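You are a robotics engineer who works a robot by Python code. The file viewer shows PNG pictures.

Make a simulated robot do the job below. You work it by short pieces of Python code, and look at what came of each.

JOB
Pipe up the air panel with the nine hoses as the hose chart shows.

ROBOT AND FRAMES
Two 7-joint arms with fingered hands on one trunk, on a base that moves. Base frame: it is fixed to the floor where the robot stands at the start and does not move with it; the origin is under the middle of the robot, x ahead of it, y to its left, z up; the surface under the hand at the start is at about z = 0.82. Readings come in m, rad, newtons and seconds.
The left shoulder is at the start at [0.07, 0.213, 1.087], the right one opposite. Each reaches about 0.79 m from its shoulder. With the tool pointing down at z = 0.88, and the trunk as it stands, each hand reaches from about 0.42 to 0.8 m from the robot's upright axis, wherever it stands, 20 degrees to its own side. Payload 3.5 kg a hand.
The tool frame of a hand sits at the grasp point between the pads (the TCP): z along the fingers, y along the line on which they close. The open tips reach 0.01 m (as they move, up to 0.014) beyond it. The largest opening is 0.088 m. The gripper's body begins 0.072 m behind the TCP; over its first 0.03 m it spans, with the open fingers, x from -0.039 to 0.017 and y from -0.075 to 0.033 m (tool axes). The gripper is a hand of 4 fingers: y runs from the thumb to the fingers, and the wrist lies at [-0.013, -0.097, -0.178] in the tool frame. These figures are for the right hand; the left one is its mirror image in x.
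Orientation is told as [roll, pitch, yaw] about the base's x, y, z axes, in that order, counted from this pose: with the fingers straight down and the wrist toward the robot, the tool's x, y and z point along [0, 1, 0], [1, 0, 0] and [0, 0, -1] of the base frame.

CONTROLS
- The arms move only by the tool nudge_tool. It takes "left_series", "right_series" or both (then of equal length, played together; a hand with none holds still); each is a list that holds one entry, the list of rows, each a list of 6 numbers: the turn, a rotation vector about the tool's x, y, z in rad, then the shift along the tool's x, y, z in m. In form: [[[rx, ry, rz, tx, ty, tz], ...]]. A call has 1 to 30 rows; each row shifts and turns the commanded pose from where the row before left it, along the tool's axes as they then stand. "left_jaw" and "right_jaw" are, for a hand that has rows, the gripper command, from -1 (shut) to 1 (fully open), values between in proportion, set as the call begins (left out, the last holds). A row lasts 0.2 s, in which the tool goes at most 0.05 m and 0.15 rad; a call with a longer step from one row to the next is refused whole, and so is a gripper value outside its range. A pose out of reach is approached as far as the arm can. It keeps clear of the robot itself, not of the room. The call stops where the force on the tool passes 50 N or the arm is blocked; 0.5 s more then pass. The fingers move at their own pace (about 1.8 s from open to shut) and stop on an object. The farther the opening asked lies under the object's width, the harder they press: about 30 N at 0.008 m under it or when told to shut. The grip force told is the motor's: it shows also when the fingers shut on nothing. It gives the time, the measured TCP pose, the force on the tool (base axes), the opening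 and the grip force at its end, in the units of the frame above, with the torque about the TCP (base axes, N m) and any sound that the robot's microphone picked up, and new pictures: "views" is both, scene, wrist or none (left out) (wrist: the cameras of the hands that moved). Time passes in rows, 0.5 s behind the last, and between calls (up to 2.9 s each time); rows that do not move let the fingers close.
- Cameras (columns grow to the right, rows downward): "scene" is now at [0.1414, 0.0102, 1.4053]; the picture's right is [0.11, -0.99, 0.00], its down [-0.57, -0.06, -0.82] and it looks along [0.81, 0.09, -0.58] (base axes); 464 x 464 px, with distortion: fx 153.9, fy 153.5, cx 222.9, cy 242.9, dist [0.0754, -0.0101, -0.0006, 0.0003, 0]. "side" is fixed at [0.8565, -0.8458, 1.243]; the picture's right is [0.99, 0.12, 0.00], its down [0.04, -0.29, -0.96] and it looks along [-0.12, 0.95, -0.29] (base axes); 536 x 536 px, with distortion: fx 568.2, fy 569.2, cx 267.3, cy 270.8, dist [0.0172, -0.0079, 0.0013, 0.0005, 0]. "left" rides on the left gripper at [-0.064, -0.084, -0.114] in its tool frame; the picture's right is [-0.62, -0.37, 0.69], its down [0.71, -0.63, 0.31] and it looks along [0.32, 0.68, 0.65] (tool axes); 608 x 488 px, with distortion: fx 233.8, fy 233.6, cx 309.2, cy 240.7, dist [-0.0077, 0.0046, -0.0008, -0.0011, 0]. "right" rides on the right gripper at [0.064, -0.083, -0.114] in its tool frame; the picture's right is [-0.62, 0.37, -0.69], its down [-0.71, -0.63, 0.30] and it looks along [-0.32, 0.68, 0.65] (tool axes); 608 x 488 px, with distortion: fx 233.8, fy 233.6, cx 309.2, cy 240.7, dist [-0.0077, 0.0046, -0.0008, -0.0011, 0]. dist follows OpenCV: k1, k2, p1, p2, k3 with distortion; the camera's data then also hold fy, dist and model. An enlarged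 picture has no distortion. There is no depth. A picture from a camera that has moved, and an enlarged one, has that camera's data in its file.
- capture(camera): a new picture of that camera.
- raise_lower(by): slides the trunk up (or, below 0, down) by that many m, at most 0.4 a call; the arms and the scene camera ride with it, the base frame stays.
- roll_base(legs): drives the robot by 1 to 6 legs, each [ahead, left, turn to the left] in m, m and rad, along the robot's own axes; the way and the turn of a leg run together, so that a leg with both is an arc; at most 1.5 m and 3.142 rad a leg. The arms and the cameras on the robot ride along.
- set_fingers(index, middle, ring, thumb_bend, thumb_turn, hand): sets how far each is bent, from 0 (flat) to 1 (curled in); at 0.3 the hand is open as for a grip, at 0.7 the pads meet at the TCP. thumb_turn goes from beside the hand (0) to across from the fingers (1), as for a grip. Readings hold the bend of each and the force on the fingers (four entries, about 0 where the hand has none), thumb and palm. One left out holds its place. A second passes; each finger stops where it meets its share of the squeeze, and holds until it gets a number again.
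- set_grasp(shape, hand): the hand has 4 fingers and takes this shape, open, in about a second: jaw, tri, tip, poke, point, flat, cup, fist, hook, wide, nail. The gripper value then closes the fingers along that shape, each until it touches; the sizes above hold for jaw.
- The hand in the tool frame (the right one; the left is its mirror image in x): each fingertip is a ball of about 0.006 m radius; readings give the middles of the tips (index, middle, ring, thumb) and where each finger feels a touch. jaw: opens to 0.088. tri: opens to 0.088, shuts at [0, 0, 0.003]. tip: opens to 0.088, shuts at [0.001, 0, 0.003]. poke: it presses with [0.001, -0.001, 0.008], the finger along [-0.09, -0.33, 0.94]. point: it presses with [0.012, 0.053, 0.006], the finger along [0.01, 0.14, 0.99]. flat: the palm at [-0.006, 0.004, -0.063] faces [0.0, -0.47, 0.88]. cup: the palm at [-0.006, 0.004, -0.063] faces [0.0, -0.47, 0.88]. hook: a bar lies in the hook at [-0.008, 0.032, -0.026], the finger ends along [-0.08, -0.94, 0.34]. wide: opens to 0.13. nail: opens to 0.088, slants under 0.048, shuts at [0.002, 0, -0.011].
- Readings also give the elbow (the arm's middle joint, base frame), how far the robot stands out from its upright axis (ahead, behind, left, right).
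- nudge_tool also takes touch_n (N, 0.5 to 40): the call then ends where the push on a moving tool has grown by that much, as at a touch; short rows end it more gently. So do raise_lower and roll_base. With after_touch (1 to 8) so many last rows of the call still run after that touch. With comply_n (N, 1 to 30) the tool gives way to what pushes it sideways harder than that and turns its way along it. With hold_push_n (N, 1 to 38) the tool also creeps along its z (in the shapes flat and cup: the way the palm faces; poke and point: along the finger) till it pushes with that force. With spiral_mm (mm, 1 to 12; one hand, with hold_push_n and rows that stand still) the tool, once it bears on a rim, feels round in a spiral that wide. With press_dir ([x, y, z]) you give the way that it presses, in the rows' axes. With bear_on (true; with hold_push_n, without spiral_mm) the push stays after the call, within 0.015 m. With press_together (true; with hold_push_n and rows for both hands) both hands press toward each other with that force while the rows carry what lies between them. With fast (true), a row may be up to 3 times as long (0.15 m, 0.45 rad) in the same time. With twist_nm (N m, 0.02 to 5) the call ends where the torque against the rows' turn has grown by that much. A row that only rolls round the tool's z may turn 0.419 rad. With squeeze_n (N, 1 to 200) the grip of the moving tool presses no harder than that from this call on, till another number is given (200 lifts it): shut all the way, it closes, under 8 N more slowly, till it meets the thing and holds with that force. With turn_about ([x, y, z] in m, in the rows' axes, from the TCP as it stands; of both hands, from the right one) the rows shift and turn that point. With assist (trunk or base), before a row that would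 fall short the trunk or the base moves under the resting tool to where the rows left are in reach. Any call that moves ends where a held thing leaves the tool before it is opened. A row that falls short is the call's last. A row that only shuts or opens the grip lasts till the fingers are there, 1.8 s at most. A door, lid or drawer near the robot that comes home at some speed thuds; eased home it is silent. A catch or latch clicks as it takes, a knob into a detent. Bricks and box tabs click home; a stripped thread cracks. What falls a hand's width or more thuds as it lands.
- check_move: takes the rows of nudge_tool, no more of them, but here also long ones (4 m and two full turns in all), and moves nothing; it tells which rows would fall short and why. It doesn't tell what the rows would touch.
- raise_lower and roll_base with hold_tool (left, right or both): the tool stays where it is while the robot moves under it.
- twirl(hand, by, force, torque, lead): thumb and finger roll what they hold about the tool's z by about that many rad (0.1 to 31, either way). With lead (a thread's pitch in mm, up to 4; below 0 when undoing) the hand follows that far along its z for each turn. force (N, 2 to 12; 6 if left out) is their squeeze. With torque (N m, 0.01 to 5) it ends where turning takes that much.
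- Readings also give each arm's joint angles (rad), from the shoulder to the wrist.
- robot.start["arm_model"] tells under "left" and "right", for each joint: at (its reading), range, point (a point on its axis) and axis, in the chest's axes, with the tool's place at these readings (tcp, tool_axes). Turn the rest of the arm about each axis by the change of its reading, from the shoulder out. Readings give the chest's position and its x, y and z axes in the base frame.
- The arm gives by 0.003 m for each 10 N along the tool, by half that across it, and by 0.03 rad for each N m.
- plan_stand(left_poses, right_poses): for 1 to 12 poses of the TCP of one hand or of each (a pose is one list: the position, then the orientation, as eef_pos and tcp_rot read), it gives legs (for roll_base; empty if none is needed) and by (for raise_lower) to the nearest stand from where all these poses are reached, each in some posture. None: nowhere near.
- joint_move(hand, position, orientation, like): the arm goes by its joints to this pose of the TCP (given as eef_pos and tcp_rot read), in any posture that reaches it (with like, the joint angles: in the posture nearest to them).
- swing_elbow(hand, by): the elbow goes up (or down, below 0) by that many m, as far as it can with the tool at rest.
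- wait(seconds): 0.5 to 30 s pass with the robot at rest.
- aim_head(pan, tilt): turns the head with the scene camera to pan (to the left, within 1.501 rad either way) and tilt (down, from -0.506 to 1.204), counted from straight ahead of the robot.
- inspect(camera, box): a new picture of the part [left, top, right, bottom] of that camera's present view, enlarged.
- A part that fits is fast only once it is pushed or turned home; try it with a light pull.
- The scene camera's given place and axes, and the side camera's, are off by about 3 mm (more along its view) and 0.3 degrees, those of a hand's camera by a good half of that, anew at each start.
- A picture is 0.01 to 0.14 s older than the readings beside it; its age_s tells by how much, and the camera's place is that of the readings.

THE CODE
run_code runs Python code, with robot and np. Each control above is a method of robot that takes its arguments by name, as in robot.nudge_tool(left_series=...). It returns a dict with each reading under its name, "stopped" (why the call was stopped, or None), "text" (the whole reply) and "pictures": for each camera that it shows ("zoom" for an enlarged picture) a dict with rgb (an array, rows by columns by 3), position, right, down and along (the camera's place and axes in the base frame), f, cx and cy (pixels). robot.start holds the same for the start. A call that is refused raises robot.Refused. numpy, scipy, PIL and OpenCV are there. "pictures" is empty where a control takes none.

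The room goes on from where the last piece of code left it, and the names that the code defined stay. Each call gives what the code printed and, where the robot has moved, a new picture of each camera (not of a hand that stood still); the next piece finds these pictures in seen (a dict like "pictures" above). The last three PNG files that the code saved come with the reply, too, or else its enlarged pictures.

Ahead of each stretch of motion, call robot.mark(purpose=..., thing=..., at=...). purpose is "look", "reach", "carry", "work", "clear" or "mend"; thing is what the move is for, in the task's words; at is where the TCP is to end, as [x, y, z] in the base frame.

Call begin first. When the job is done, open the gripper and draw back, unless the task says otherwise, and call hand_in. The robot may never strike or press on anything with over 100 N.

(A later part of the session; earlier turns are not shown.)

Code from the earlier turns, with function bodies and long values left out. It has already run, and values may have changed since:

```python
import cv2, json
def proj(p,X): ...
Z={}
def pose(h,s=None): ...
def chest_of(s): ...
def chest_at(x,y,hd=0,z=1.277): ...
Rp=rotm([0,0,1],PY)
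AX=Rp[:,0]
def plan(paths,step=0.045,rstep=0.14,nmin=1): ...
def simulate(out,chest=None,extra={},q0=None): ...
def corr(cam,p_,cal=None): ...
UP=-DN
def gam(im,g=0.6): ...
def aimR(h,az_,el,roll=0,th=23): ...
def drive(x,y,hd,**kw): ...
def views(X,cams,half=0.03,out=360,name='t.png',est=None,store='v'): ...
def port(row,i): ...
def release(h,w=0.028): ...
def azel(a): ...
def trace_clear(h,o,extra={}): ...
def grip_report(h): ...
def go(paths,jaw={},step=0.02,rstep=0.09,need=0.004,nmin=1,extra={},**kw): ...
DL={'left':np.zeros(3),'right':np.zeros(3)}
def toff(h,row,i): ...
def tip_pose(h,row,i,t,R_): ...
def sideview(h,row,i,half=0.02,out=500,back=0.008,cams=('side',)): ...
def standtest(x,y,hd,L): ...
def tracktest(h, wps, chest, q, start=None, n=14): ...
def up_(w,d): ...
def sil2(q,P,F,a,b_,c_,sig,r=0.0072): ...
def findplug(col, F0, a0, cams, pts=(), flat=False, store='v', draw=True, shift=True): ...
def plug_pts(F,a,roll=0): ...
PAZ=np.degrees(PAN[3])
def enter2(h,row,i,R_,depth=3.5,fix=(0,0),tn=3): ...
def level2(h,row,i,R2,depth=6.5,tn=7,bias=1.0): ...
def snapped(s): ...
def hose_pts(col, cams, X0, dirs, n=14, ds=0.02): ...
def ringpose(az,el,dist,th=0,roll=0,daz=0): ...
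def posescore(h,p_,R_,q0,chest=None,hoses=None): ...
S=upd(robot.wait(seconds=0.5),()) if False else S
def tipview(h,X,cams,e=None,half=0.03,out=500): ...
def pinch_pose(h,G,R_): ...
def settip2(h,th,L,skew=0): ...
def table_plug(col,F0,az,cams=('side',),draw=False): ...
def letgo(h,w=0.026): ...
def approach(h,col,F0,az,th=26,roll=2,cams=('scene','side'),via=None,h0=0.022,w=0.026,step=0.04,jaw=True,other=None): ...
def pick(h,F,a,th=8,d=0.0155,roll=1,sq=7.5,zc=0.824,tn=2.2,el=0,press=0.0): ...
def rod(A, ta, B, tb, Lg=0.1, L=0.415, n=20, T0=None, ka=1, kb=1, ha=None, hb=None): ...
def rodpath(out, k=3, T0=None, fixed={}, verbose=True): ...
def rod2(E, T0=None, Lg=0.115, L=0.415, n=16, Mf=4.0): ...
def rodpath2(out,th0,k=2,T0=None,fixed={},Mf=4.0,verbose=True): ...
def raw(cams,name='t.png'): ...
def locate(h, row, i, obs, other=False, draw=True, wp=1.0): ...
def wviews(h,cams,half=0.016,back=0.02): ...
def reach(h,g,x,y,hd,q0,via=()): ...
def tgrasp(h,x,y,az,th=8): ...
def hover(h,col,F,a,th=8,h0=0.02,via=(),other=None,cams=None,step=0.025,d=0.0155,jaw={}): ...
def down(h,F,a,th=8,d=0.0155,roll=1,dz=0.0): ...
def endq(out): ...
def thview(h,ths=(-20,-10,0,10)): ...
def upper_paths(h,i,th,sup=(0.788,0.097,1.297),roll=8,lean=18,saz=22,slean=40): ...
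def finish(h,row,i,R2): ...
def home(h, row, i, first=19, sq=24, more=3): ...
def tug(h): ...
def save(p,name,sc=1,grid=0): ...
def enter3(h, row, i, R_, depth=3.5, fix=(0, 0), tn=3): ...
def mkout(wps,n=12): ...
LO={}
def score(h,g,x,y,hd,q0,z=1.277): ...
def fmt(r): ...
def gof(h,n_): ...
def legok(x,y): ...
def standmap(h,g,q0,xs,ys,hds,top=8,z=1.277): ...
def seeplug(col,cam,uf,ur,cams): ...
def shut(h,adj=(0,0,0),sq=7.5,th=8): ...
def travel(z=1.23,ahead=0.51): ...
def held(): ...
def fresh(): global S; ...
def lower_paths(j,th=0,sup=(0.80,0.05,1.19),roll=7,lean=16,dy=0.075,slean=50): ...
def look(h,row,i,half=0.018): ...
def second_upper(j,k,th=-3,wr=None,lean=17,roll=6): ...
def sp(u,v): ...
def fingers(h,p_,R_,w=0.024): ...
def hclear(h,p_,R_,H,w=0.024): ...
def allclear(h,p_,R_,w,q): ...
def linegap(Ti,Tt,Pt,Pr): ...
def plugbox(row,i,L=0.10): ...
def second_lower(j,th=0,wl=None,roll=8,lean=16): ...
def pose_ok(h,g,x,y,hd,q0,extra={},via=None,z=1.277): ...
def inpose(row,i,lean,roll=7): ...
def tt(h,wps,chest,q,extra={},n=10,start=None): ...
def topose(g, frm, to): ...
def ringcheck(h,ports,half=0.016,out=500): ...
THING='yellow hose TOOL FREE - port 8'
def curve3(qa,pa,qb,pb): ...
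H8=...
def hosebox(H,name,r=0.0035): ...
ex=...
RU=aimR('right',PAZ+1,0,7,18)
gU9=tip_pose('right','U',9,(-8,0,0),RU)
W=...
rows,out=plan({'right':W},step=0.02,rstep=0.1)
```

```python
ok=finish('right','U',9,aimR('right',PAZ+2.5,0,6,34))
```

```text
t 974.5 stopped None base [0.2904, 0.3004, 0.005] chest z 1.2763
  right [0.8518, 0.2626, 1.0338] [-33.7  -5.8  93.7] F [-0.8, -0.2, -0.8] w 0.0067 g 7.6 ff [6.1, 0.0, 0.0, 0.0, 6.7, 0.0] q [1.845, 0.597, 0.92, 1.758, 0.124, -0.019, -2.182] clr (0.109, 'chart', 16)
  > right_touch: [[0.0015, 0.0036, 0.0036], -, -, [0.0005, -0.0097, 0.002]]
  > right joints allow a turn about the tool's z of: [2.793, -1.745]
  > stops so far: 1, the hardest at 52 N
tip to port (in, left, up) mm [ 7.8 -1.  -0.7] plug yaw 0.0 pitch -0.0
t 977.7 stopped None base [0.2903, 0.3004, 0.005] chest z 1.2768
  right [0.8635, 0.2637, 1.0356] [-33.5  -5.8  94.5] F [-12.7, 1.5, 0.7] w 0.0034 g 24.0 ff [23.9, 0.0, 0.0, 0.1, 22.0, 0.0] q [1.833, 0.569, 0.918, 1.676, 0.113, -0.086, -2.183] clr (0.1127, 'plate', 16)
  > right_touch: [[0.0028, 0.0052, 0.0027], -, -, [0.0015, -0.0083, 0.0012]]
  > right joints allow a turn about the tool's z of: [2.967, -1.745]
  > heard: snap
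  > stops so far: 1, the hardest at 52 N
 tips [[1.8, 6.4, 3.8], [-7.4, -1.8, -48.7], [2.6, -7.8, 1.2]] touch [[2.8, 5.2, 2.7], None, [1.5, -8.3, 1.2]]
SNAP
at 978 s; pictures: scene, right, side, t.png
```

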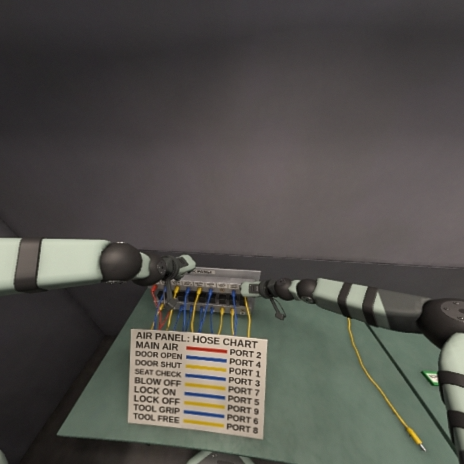

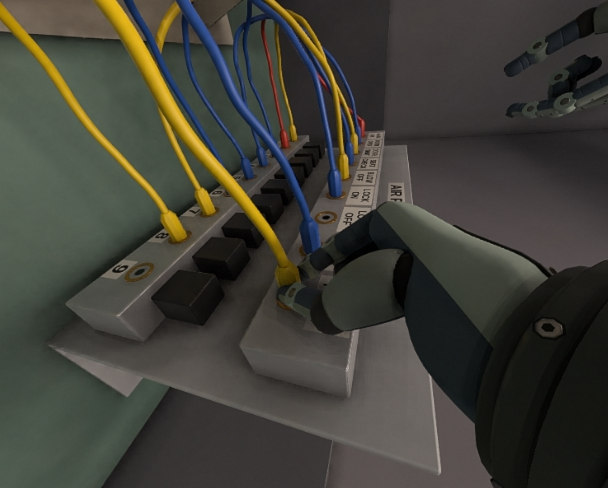

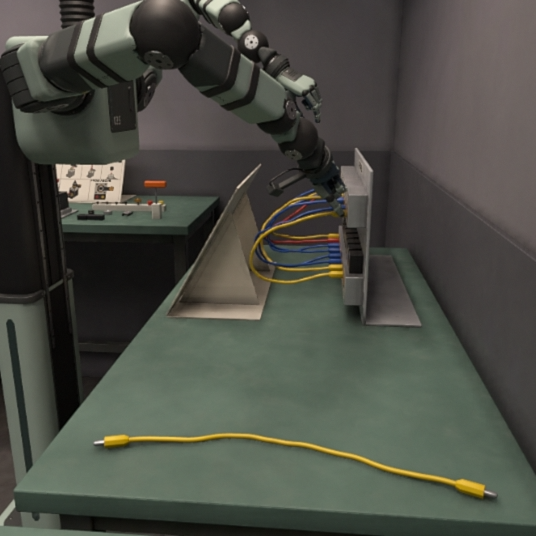

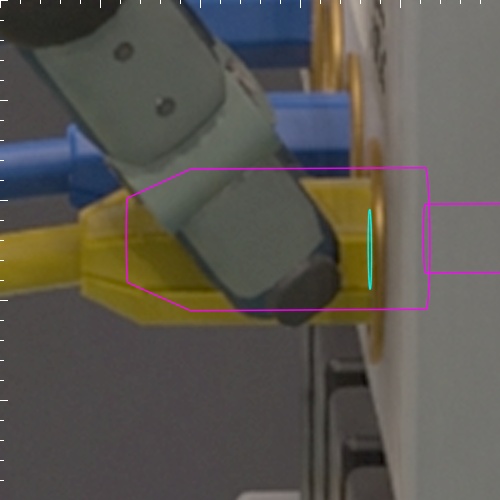

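```python
tug('right')
robot.mark(purpose='clear',thing=THING,at=[0.82,0.0,1.0]); release('right',0.028)
ST=(0.375,0.015,18); b=S['robot x, y, heading']; b0=(b[0],b[1],np.degrees(b[2])); gP=gof('right','Y5f'); qr=np.array(S['right_joint angles'])
print(legok(*ST[:2]),pose_ok('right',gP,*ST,qr))
pr,Rr=pose('right'); wpark=topose(up_(gP,0.16),b0,ST); print(wpark[0])
ex['u9']=plugbox('U',9,0.06)
W1=[(pr+[-0.012,0,0.026],Rr),(np.array([0.828,0.20,1.07]),aimR('right',-5,0,6,25)),(np.array([0.82,0.04,1.03]),aimR('right',-22,0,3,14)),wpark]
rows,out=plan({'right':W1},step=0.028,rstep=0.1); simulate(out); trace_clear('right',out['right'],ex)
```

```text
t 979.0 stopped None base [0.2906, 0.3004, 0.005] chest z 1.2765
  right [0.8597, 0.2626, 1.0337] [-34.1  -5.8  93.9] F [5.2, 1.9, -1.8] w 0.0035 g 14.8 ff [14.5, 0.1, 0.0, 0.1, 13.0, 0.1] q [1.847, 0.586, 0.911, 1.73, 0.11, -0.035, -2.183] clr (0.1156, 'chart', 16)
  > right_touch: [[0.001, 0.0048, 0.0025], -, -, [-0.0001, -0.0101, 0.0008]]
  > right joints allow a turn about the tool's z of: [2.793, -1.745]
  > stops so far: 1, the hardest at 52 N
pull N 5.3
t 981.6 stopped None base [0.2904, 0.3004, 0.005] chest z 1.2763
  right [0.86, 0.263, 1.0341] [-34.   -5.7  93.8] F [0.0, -0.1, -0.3] w 0.0282 g 0.0 ff [0.0, 0.1, 0.1, 0.0, 0.0, 0.0] q [1.843, 0.578, 0.911, 1.717, 0.108, -0.042, -2.18] clr (0.1143, 'chart', 16)
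  > left_mean force: [-0.07, -0.11, -0.03]
  > right_mean force: [0.14, 0.0, -0.13]
  > right joints allow a turn about the tool's z of: [2.793, -1.745]
  > stops so far: 1, the hardest at 52 N
True e0 c103wa17 x9000--0 m0.68
[ 0.8089 -0.1753  0.99  ]
 sim right n 23 err 0.0001 clear (0.0052, 'up', 25) limit margin 0.64 q [ 1.98  1.17  0.63  1.21  0.42 -0.68 -2.13]
 arm-arm 0.166
right 5up25 12up25 27up25 36up25 43up25 46up25 48up29 50up29 60up29 74up29 93up29 113pl29 131pl29 150pl29 170pl29 191pl28 211pl28 211ta28 207ta28 203ta28 199ta28 195ta28 193ta28 192ta28
at 982 s; pictures: scene, right, side
```

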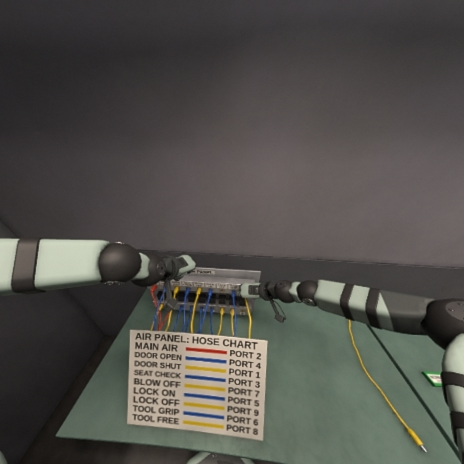

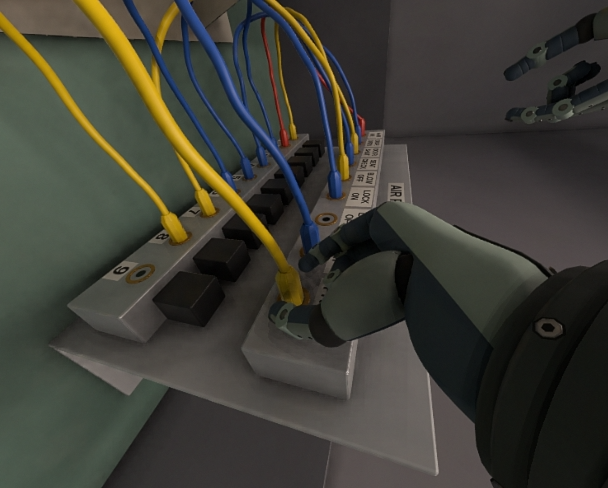

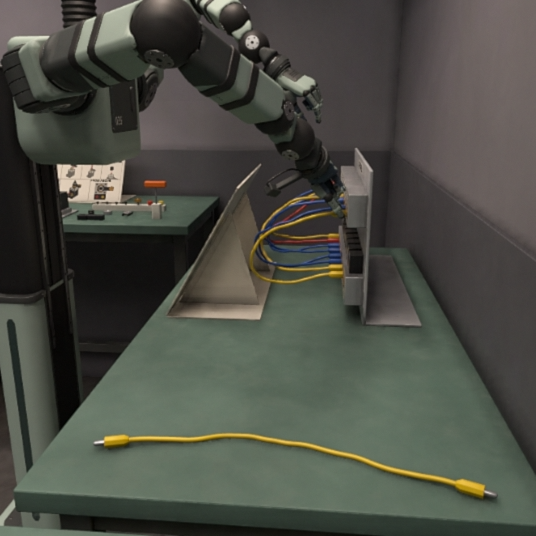

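```python
go({'right':W1},step=0.028,rstep=0.1,need=0.003)
THING='yellow hose LOCK OFF - port 9'
robot.mark(purpose='reach',thing=THING,at=gP[0].tolist())
drive(*ST); fresh()
r=table_plug('y',LO['Y5f'][0],-20,cams=('right','side'),draw=True)
```

```text
t 987.3 stopped None base [0.2904, 0.3004, 0.005] chest z 1.2737
  right [0.8055, -0.1752, 0.9893] [-7.7 -1.2 52.4] F [-0.9, -0.3, -0.1] w 0.0282 g 0.1 ff [0.0, 0.0, 0.0, 0.0, 0.0, 0.0] q [2.046, 1.176, 0.55, 1.237, 0.382, -0.689, -2.114] clr (0.308, 'table', 16)
  > right joints allow a turn about the tool's z of: [3.316, -1.396]
  > stops so far: 1, the hardest at 52 N
  off plan mm [-3.4  0.1 -0.7] deg 0.5
t 990.0 stopped None base [0.3732, 0.014, 0.314] chest z 1.2741
  left [0.7939, 0.3377, 1.1998] [ 28.3  -4.2 -21.4] F [-0.9, -0.5, 1.3] w 0.0275 g 0.1 ff [0.1, 0.1, 0.0, 0.1, 0.0, 0.0] q [2.702, 0.635, 0.712, 2.234, 0.752, 0.187, -0.953] clr (0.2315, 'chart', 16)
  right [1.0101, -0.2823, 0.9881] [-7.8 -1.3 70.2] F [0.2, -0.4, 0.6] w 0.0282 g 0.1 ff [0.1, 0.1, 0.0, 0.0, 0.1, 0.0] q [2.044, 1.176, 0.55, 1.236, 0.38, -0.691, -2.114] clr (0.1309, 'wall', 16)
  > stops so far: 1, the hardest at 52 N
settled by [[0.6, -1.1, 0.1], [-0.4, 0.7, 0.7]]
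 plug F [ 1.0297 -0.2867  0.827 ] az,el (-20.0, -0.0) cam shifts [-1.1 -0.3] cost -247
at 990 s; pictures: scene, right, left, side, t.png
```

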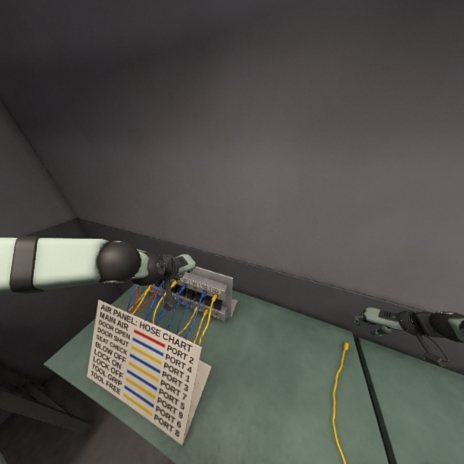

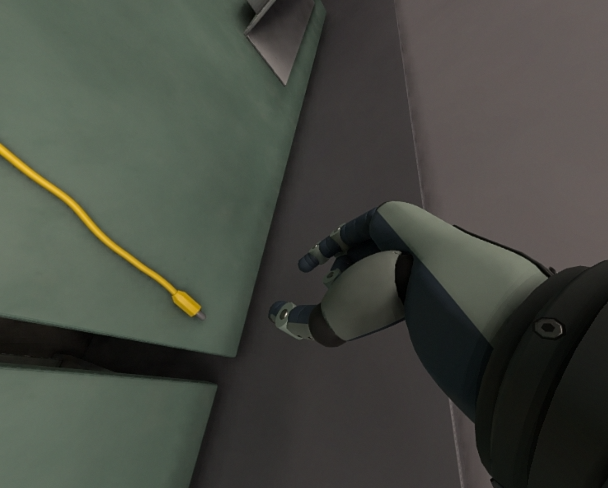

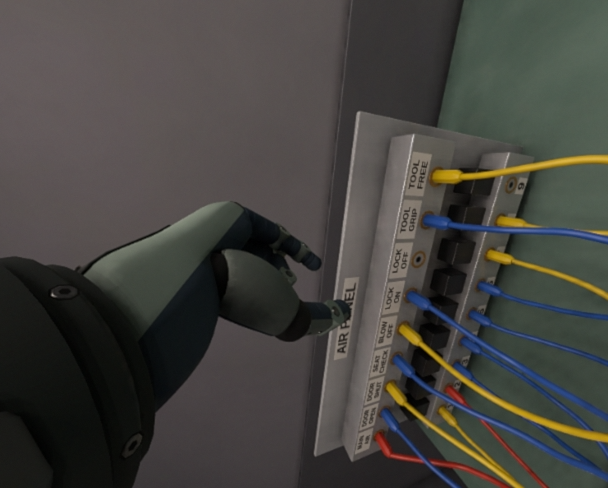

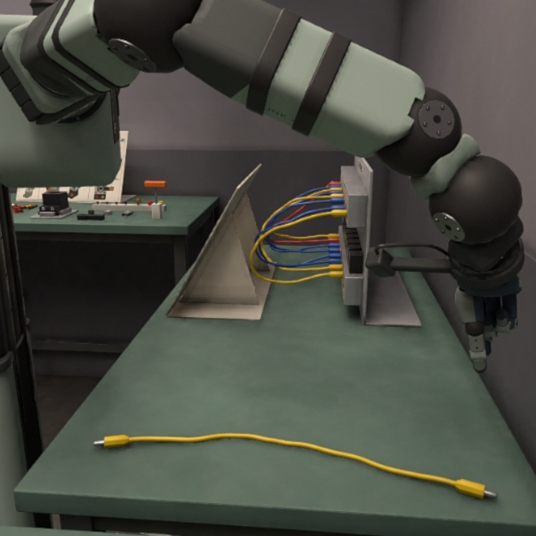

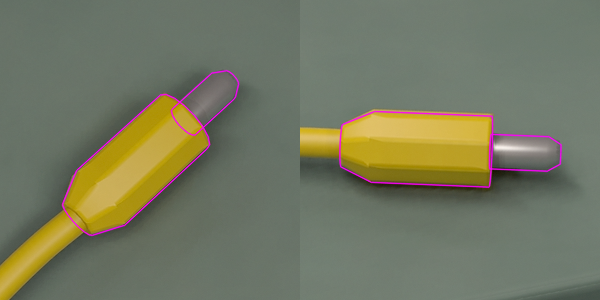

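```python
qs=corr('side',robot.capture(camera='side')['pictures']['side']); ql=corr('left',robot.capture(camera='left')['pictures']['left'])
H9=curve3(ql,[(458,175),(490,171),(530,166),(570,161),(604,159)],qs,[(338,213),(325,213),(312,215),(298,219),(283,225),(268,232),(257,243),(252,257)])
F,a=r; F2,a2=hover('right','y',F,a); print(((F2-F)*1000).round(1))
assert np.linalg.norm(F2-F)<0.0025 and abs(azel(a2)[0]-azel(a)[0])<4
F,a=F2,a2; down('right',F,a,d=0.0152)
```

```text
[0.847 0.258 1.032] 0.1
[0.818 0.253 1.03 ] 0.1
[0.791 0.247 1.024] 0.1
[0.771 0.243 1.017] 0.1
[0.757 0.241 1.011] 0.2
t 992.0 stopped None base [0.3732, 0.0139, 0.314] chest z 1.2737
  right [1.015, -0.2818, 0.8513] [-7.8 -0.9 70. ] F [-0.6, 1.5, 0.1] w 0.0282 g 0.1 ff [0.0, 0.0, 0.1, 0.0, 0.1, 0.1] q [1.365, 0.997, 0.77, 0.866, -0.087, -0.717, -1.934] clr (0.1265, 'wall', 16)
  > right joints allow a turn about the tool's z of: [2.793, -0.349]
  > stops so far: 1, the hardest at 52 N
  off plan mm [ 0.3 -0.5  0.3] deg 0.3
 plug F [ 1.0277 -0.2873  0.8274] az,el (-18.8, -0.4) cam shifts [ 0.6 -0.5] cost -176
[-2.  -0.6  0.4]
t 993.8 stopped None base [0.3732, 0.0139, 0.314] chest z 1.2737
  right [1.0123, -0.2803, 0.8319] [-8.  -1.3 71. ] F [-1.5, 0.2, 0.9] w 0.0282 g 0.1 ff [0.0, 0.1, 0.1, 0.0, 0.5, 0.1] q [1.243, 0.951, 0.831, 0.749, -0.154, -0.764, -1.922] clr (0.127, 'wall', 16)
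  > right_touch: [-, -, -, [0.0031, -0.0222, 0.0098]]
  > right joints allow a turn about the tool's z of: [3.316, -0.175]
  > stops so far: 1, the hardest at 52 N
  off plan mm [-0.6  2.   1.4] deg 0.3
  tips z [0.8291 0.8303] axis z 0.8275 fk-read [-0.2 -2.2  0. ]
at 994 s; pictures: scene, right, side, t.png
```

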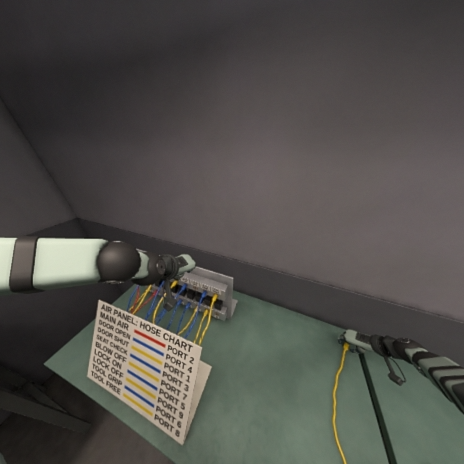

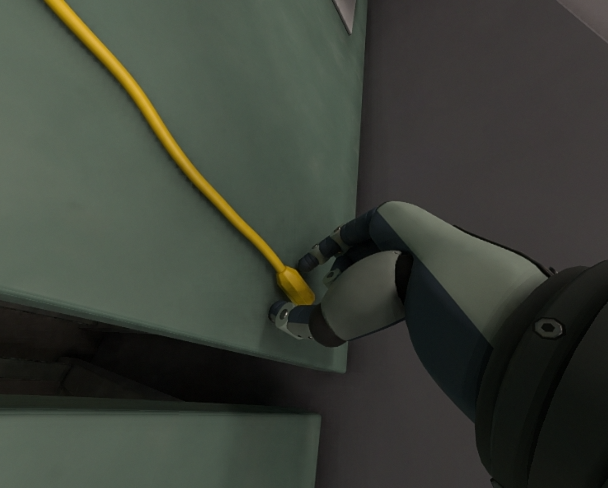

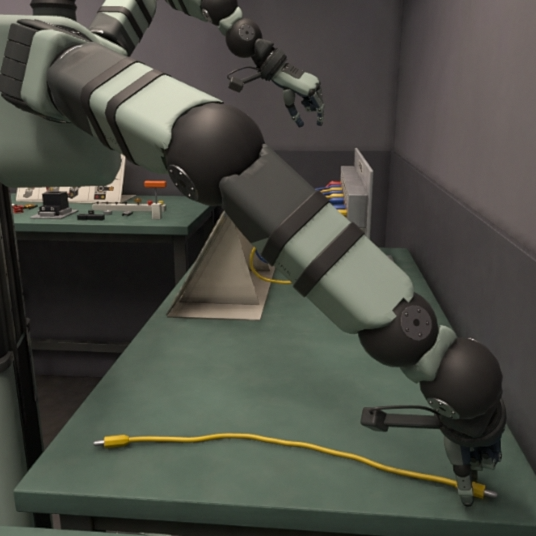

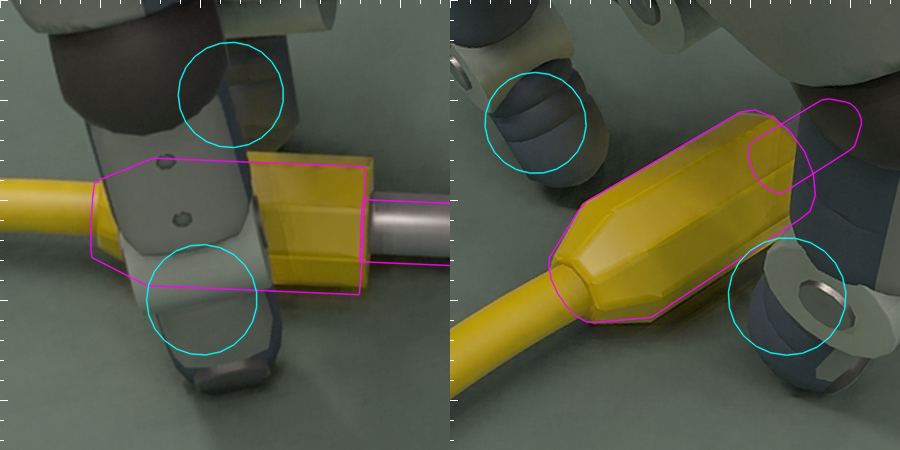

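```python
shut('right',adj=(0.3,-0.1,0.2))
```

```text
t 996.1 stopped None base [0.3732, 0.0139, 0.314] chest z 1.2737
  right [1.0124, -0.2804, 0.8318] [-8.  -1.3 71. ] F [-0.5, 0.0, 0.6] w 0.0108 g 7.7 ff [6.8, 0.0, 0.0, 0.1, 6.9, 0.1] q [1.243, 0.951, 0.831, 0.749, -0.154, -0.764, -1.922] clr (0.1269, 'wall', 16)
  > left_mean force: [0.02, 0.08, -0.09]
  > right_mean force: [0.36, 0.04, 0.31]
  > right_touch: [[0.0013, 0.0039, 0.0034], -, -, [-0.0002, -0.01, 0.0028]]
  > right joints allow a turn about the tool's z of: [3.316, -0.175]
  > stops so far: 1, the hardest at 52 N
 tips [[1.1, 8.2, 3.6], [-6.5, -3.3, -47.9], [0.1, -14.4, 1.8]] touch [[1.3, 3.9, 3.4], None, [-0.2, -10.0, 2.8]]
  tips z [0.8283 0.8297]
at 996 s; pictures: scene, right, side, t.png
```

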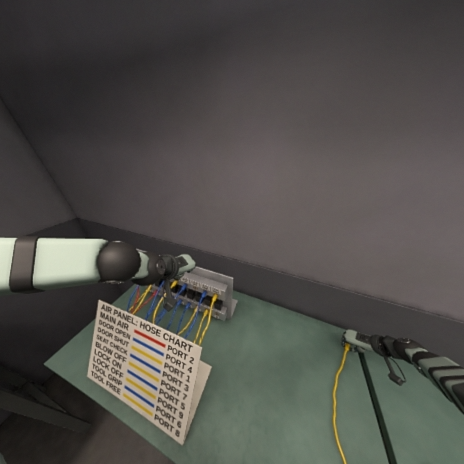

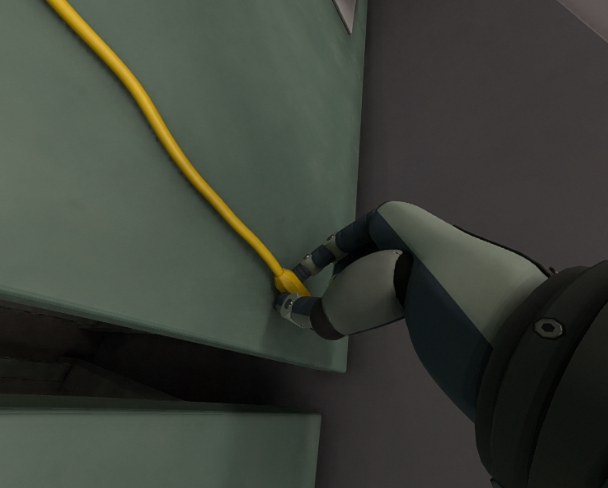

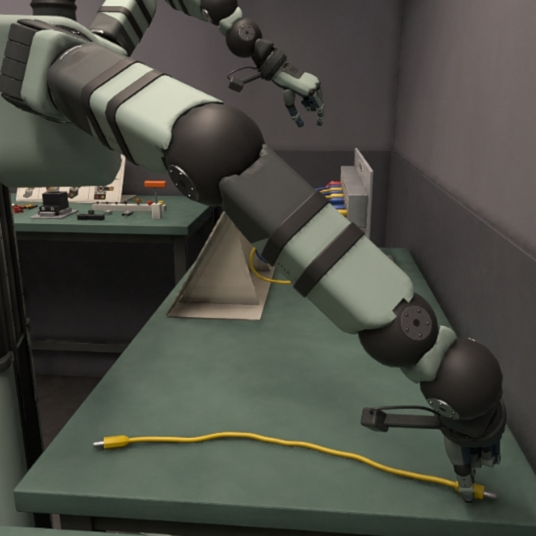

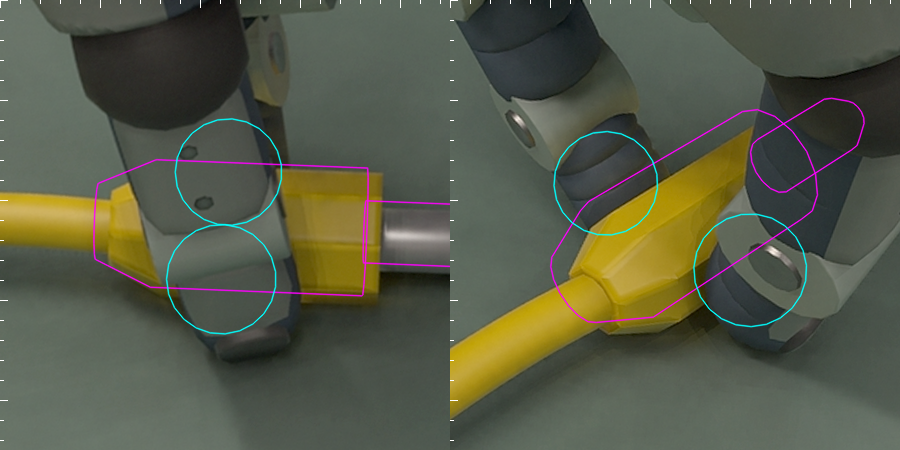

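```python
pr,Rr=pose('right'); B0=(0.29,0.27,0); ch0=chest_at(0.29,0.27,0,1.275); qr=np.array(S['right_joint angles'])
A0=(np.array([0.84,-0.20,1.285]),aimR('right',-22,0,6,55)); A1=topose(A0,ST,B0); print(A1[0])
lift=[(pr+[0,0,0.05],Rr),(np.array([1.022,-0.275,1.08]),aimR('right',-10,0,4,38)),A1]
q=tt('right',lift,chest_of(S),qr)
ex={'u9':plugbox('U',9,0.032),'l8':plugbox('L',8),'u8':plugbox('U',8,0.032),**hosebox(np.vstack([H9,[0.72,0.24,0.985],[0.70,0.245,0.95]]),'g'),**hosebox(H8,'h')}
settip2('right',0,0.030); RL=aimR('right',PAZ+1,0,9,16); gL9=tip_pose('right','L',9,(-8,0,0),RL)
W=[(np.array([0.838,-0.08,1.255]),aimR('right',-14,0,7,52)),(np.array([0.833,0.05,1.17]),aimR('right',-6,0,8,43)),(np.array([0.828,0.145,1.06]),aimR('right',0,0,8,29)),(np.array([0.825,0.18,0.95]),aimR('right',1,0,9,20)),(np.array([0.824,0.222,0.897]),RL),gL9]
q=tt('right',W,ch0,q,ex); tt('right',[inpose('L',9,28,8)],ch0,q,ex)
for y in (0.27,0.30): print(pose_ok('right',inpose('U',7,32),0.29,y,0,q,ex), pose_ok('right',tgrasp('right',0.78,-0.10,-70),0.29,y,0,q))
```

```text
[ 1.0433 -0.262   1.285 ]
   right [39ta28 x9000--_0 e0 m0.75] [86wa23 x9000--_0 e0 m0.36] [92wa25 x9000--_0 e0 m0.09] [ 2.87  1.43  0.66  1.56  0.78 -0.39 -2.68]
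   right [286wa29 x365g0_28 e0 m0.10] [157pl28 x218g0_28 e0 m0.24] [63up29 x79g1_28 e0 m0.52] [44up23 x33g2_24 e0 m0.68] [37up23 x24g2_24 e0 m0.85] [21lo25 x15l8_28 e0 m0.72] [ 1.5   0.32  0.83  1.27 -0.03 -0.31 -2.03]
   right [6so25 x15l8_28 e0 m0.72] [ 1.5   0.34  0.81  1.3  -0.13 -0.17 -2.17]
e0 c33up25 x28u827 m0.58 e0 c229ch19 x9000--0 m0.89
e0 c33up25 x28u827 m0.67 e0 c229ch19 x9000--0 m0.96
at 996 s; pictures: none, as the robot has not moved
```

```python
robot.mark(purpose='carry',thing=THING,at=gL9[0].tolist())
go({'right':lift},step=0.028,rstep=0.09); grip_report('right')
assert S['right_width']>0.005 and S['right_touch'][0] is not None
drive(*B0); fresh(); grip_report('right')
```

```text
t 1000.2 stopped None base [0.3732, 0.0139, 0.314] chest z 1.2709
  right [1.043, -0.2608, 1.285] [-55.3  -5.7  86.1] F [0.2, 0.6, -0.4] w 0.0098 g 7.7 ff [6.3, 0.0, 0.0, 0.1, 6.3, 0.0] q [2.789, 1.44, 0.787, 1.559, 0.82, -0.377, -2.7] clr (0.2004, 'wall', 16)
  > right_touch: [[0.0012, 0.0045, 0.0034], -, -, [0.0012, -0.0089, 0.0029]]
  > right joints allow a turn about the tool's z of: [1.745, -0.349]
  > stops so far: 1, the hardest at 52 N
  off plan mm [-0.3  1.2  0. ] deg 0.4
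 tips [[1.0, 8.2, 4.1], [-7.0, -2.2, -49.4], [0.6, -13.2, 2.0]] touch [[1.2, 4.5, 3.4], None, [1.2, -8.9, 2.9]]
t 1002.9 stopped None base [0.288, 0.2712, -0.007] chest z 1.2699
  left [0.7911, 0.4488, 1.2002] [ 28.1  -4.4 -39.5] F [0.2, 0.1, 0.4] w 0.0275 g 0.0 ff [0.1, 0.1, 0.0, 0.0, 0.0, 0.0] q [2.709, 0.635, 0.714, 2.227, 0.754, 0.173, -0.955] clr (0.2309, 'chart', 16)
  right [0.8408, -0.1987, 1.2851] [-55.3  -5.7  68.1] F [-0.1, -0.3, 0.2] w 0.0098 g 6.9 ff [6.3, 0.0, 0.0, 0.0, 6.3, 0.0] q [2.789, 1.44, 0.787, 1.557, 0.819, -0.377, -2.702] clr (0.3693, 'chart', 0)
  > right_touch: [[0.0011, 0.0049, 0.0037], -, -, [0.0006, -0.0087, 0.0027]]
  > stops so far: 1, the hardest at 52 N
settled by [[1.0, -2.4, 1.1], [-0.2, -0.3, -3.1]]
 tips [[1.0, 8.2, 4.1], [-7.0, -2.2, -49.4], [0.6, -13.2, 2.0]] touch [[1.1, 4.9, 3.7], None, [0.6, -8.7, 2.7]]
at 1003 s; pictures: scene, right, left, side
```

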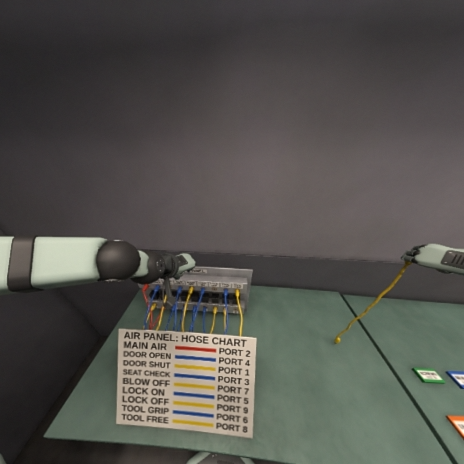

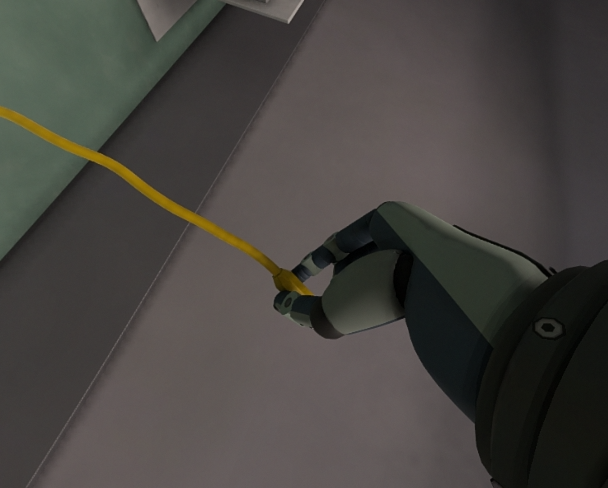

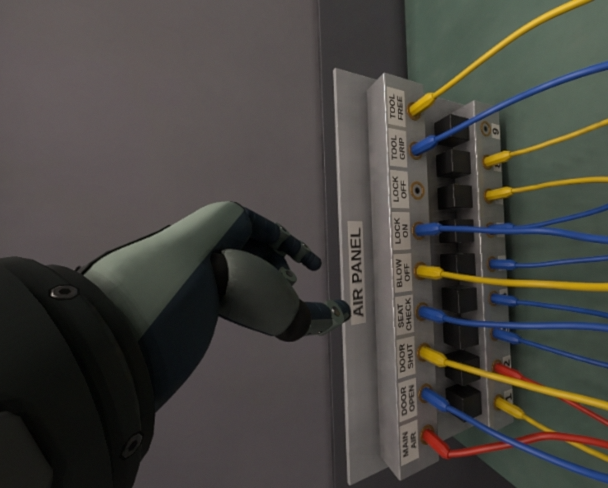

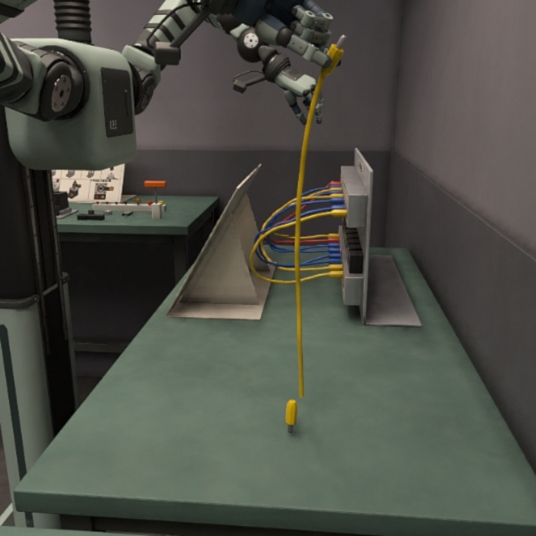

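```python
settip2('right',0,0.0305); gL9=tip_pose('right','L',9,(-9,-1,-1),RL); W[-1]=gL9
go({'right':W},step=0.025,rstep=0.08,extra=ex); grip_report('right'); look('right','L',9)
```

```text
t 1011.1 stopped None base [0.2881, 0.2712, -0.007] chest z 1.277
  right [0.8399, 0.2624, 0.8877] [-16.3  -9.   92.6] F [0.7, -0.1, -0.5] w 0.0098 g 7.5 ff [6.4, 0.0, 0.0, 0.1, 6.7, 0.0] q [1.478, 0.36, 0.901, 1.297, 0.026, -0.293, -2.094] clr (0.0727, 'up', 16)
  > right_touch: [[0.0005, 0.0049, 0.003], -, -, [0.0021, -0.0087, 0.003]]
  > right joints allow a turn about the tool's z of: [3.84, -2.269]
  > stops so far: 1, the hardest at 52 N
  off plan mm [ 4.9 -0.1  1.9] deg 0.4
 tips [[1.0, 8.2, 4.1], [-7.0, -2.2, -49.4], [0.6, -13.2, 2.0]] touch [[0.5, 4.9, 3.0], None, [2.1, -8.7, 3.0]]
at 1014 s; pictures: scene, right, side, a.png, w.png
```

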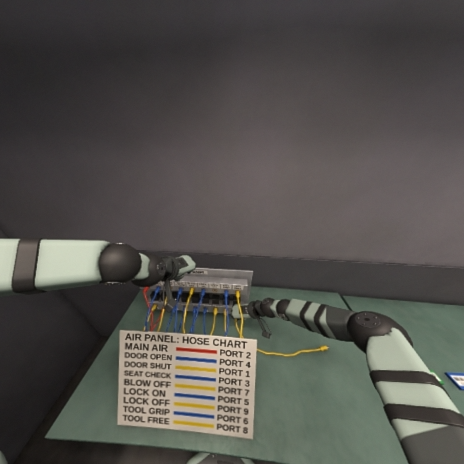

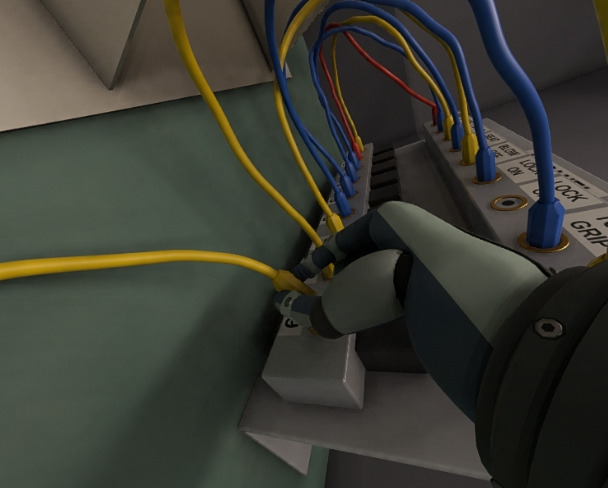

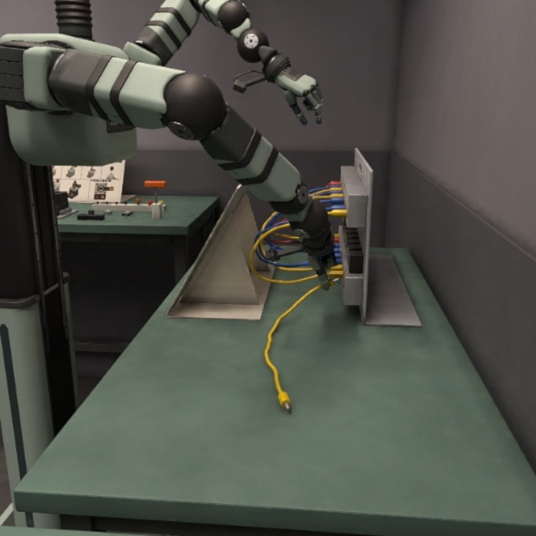

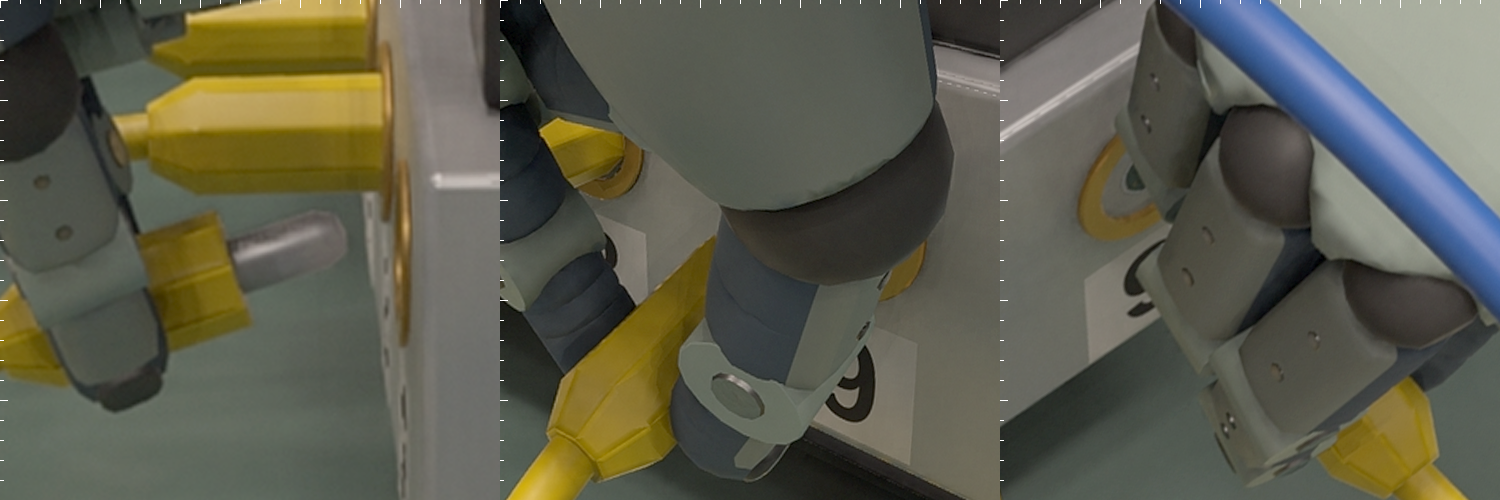

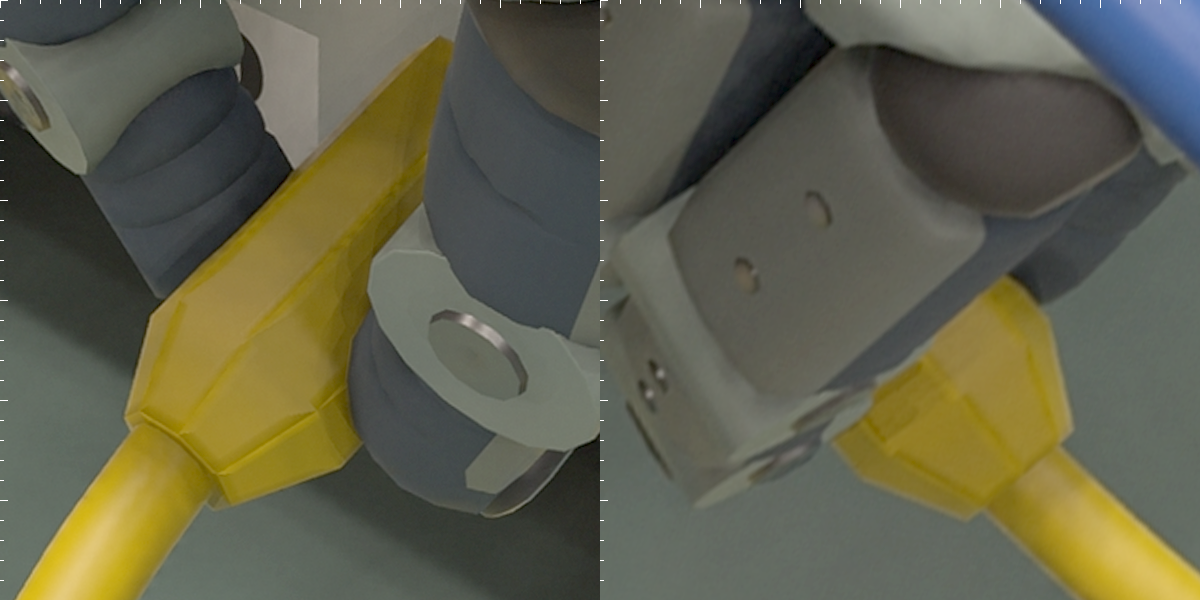

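```python
d=locate('right','L',9,[('side',(347,231),0.014),('side',(233,269),0),('side',((138,236),(215,212)),'dir'),('side',((55,388),(250,326)),'dir'),('w_right',(172,457),-0.0298),('w_right',((150,316),(440,37)),'dir'),('w_left',(420,475),-0.0298)],other=True)
```

```text
rings right U7(-1.6,-1.0|0.77) U8(-2.0,-1.2|0.61)
 rings left U7(0.6,-0.8|0.82) U8(0.6,-0.2|0.65)
right F_tool [-12.6  -0.2   4.4] tip_tool [-26.4   1.8   4.7] theta 1.3  skew 8.3
  chi 2.6 hand offset [0.4 2.1 1.1] grip centre behind front 13.8 tip sd [0.3 1.2 0.5]
tip to port (in, left, up) mm [-6.4  5.1  0.4] plug yaw 6.9 pitch 16.0
at 1014 s; pictures: t.png
```

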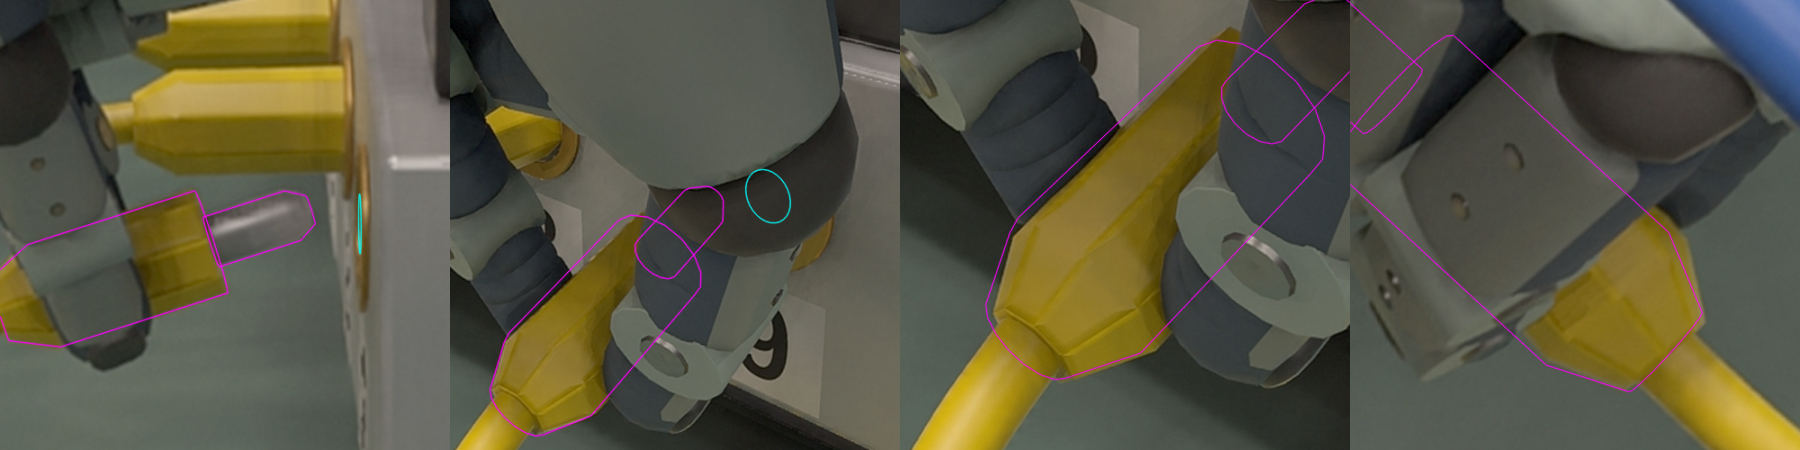

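```python
def ringcheck(h,ports,half=0.016,out=500):
    L=[]
    for row,i in ports:
        views(port(row,i),[h],half=half,out=out,name=None,store='r'); q=Z['r_'+h]; im=gam(q['rgb'],0.6).copy()
        for r_,b_ in ((0.0113,0.0003),(0.0079,0.0003)):
            C=np.array([port(row,i)-DL[h]-AX*b_+r_*(np.cos(t)*Rp[:,1]+np.sin(t)*UP) for t in np.linspace(0,2*np.pi,60)]); cv2.polylines(im,[(proj(q,C)*16).astype(np.int32)],True,(0,255,255),1,cv2.LINE_AA,4)
        L.append(im)
    save(np.hstack(L),'t.png')
ringcheck('right',[('L',9),('L',8),('U',7)])
```

```text
at 1014 s; pictures: t.png
```

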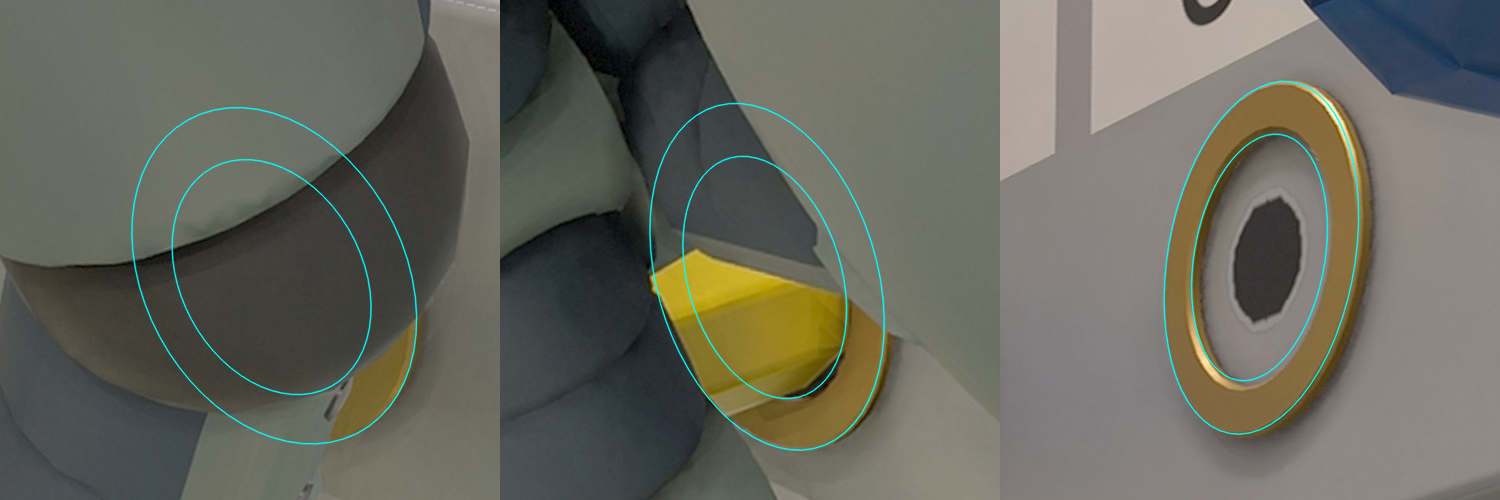

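```python
s=enter3('right','L',9,aimR('right',PAZ-2,0,8,19),fix=(0.2,0)); sideview('right','L',9,cams=('side','right'),back=0.012,half=0.025)
```

```text
tip to port (in, left, up) mm [-6.4  5.1  0.4] plug yaw 6.9 pitch 16.0
t 1016.1 stopped None base [0.2881, 0.2712, -0.007] chest z 1.277
  right [0.8463, 0.2595, 0.8863] [-18.7  -8.   90. ] F [-0.8, 0.1, 0.2] w 0.0098 g 7.5 ff [6.6, 0.0, 0.0, 0.0, 6.6, 0.0] q [1.482, 0.363, 0.895, 1.316, 0.021, -0.209, -2.089] clr (0.0744, 'up', 16)
  > right_touch: [[0.0013, 0.0051, 0.0032], -, -, [0.0009, -0.009, 0.0021]]
  > right joints allow a turn about the tool's z of: [3.665, -2.094]
  > stops so far: 1, the hardest at 52 N
tip to port (in, left, up) mm [2.4 0.5 0.2] plug yaw 4.3 pitch 18.2
 tips [[1.0, 8.2, 4.1], [-7.0, -2.2, -49.4], [0.5, -13.1, 1.9]] touch [[1.3, 5.1, 3.2], None, [0.9, -9.0, 2.1]]
at 1016 s; pictures: scene, right, side, t.png
```

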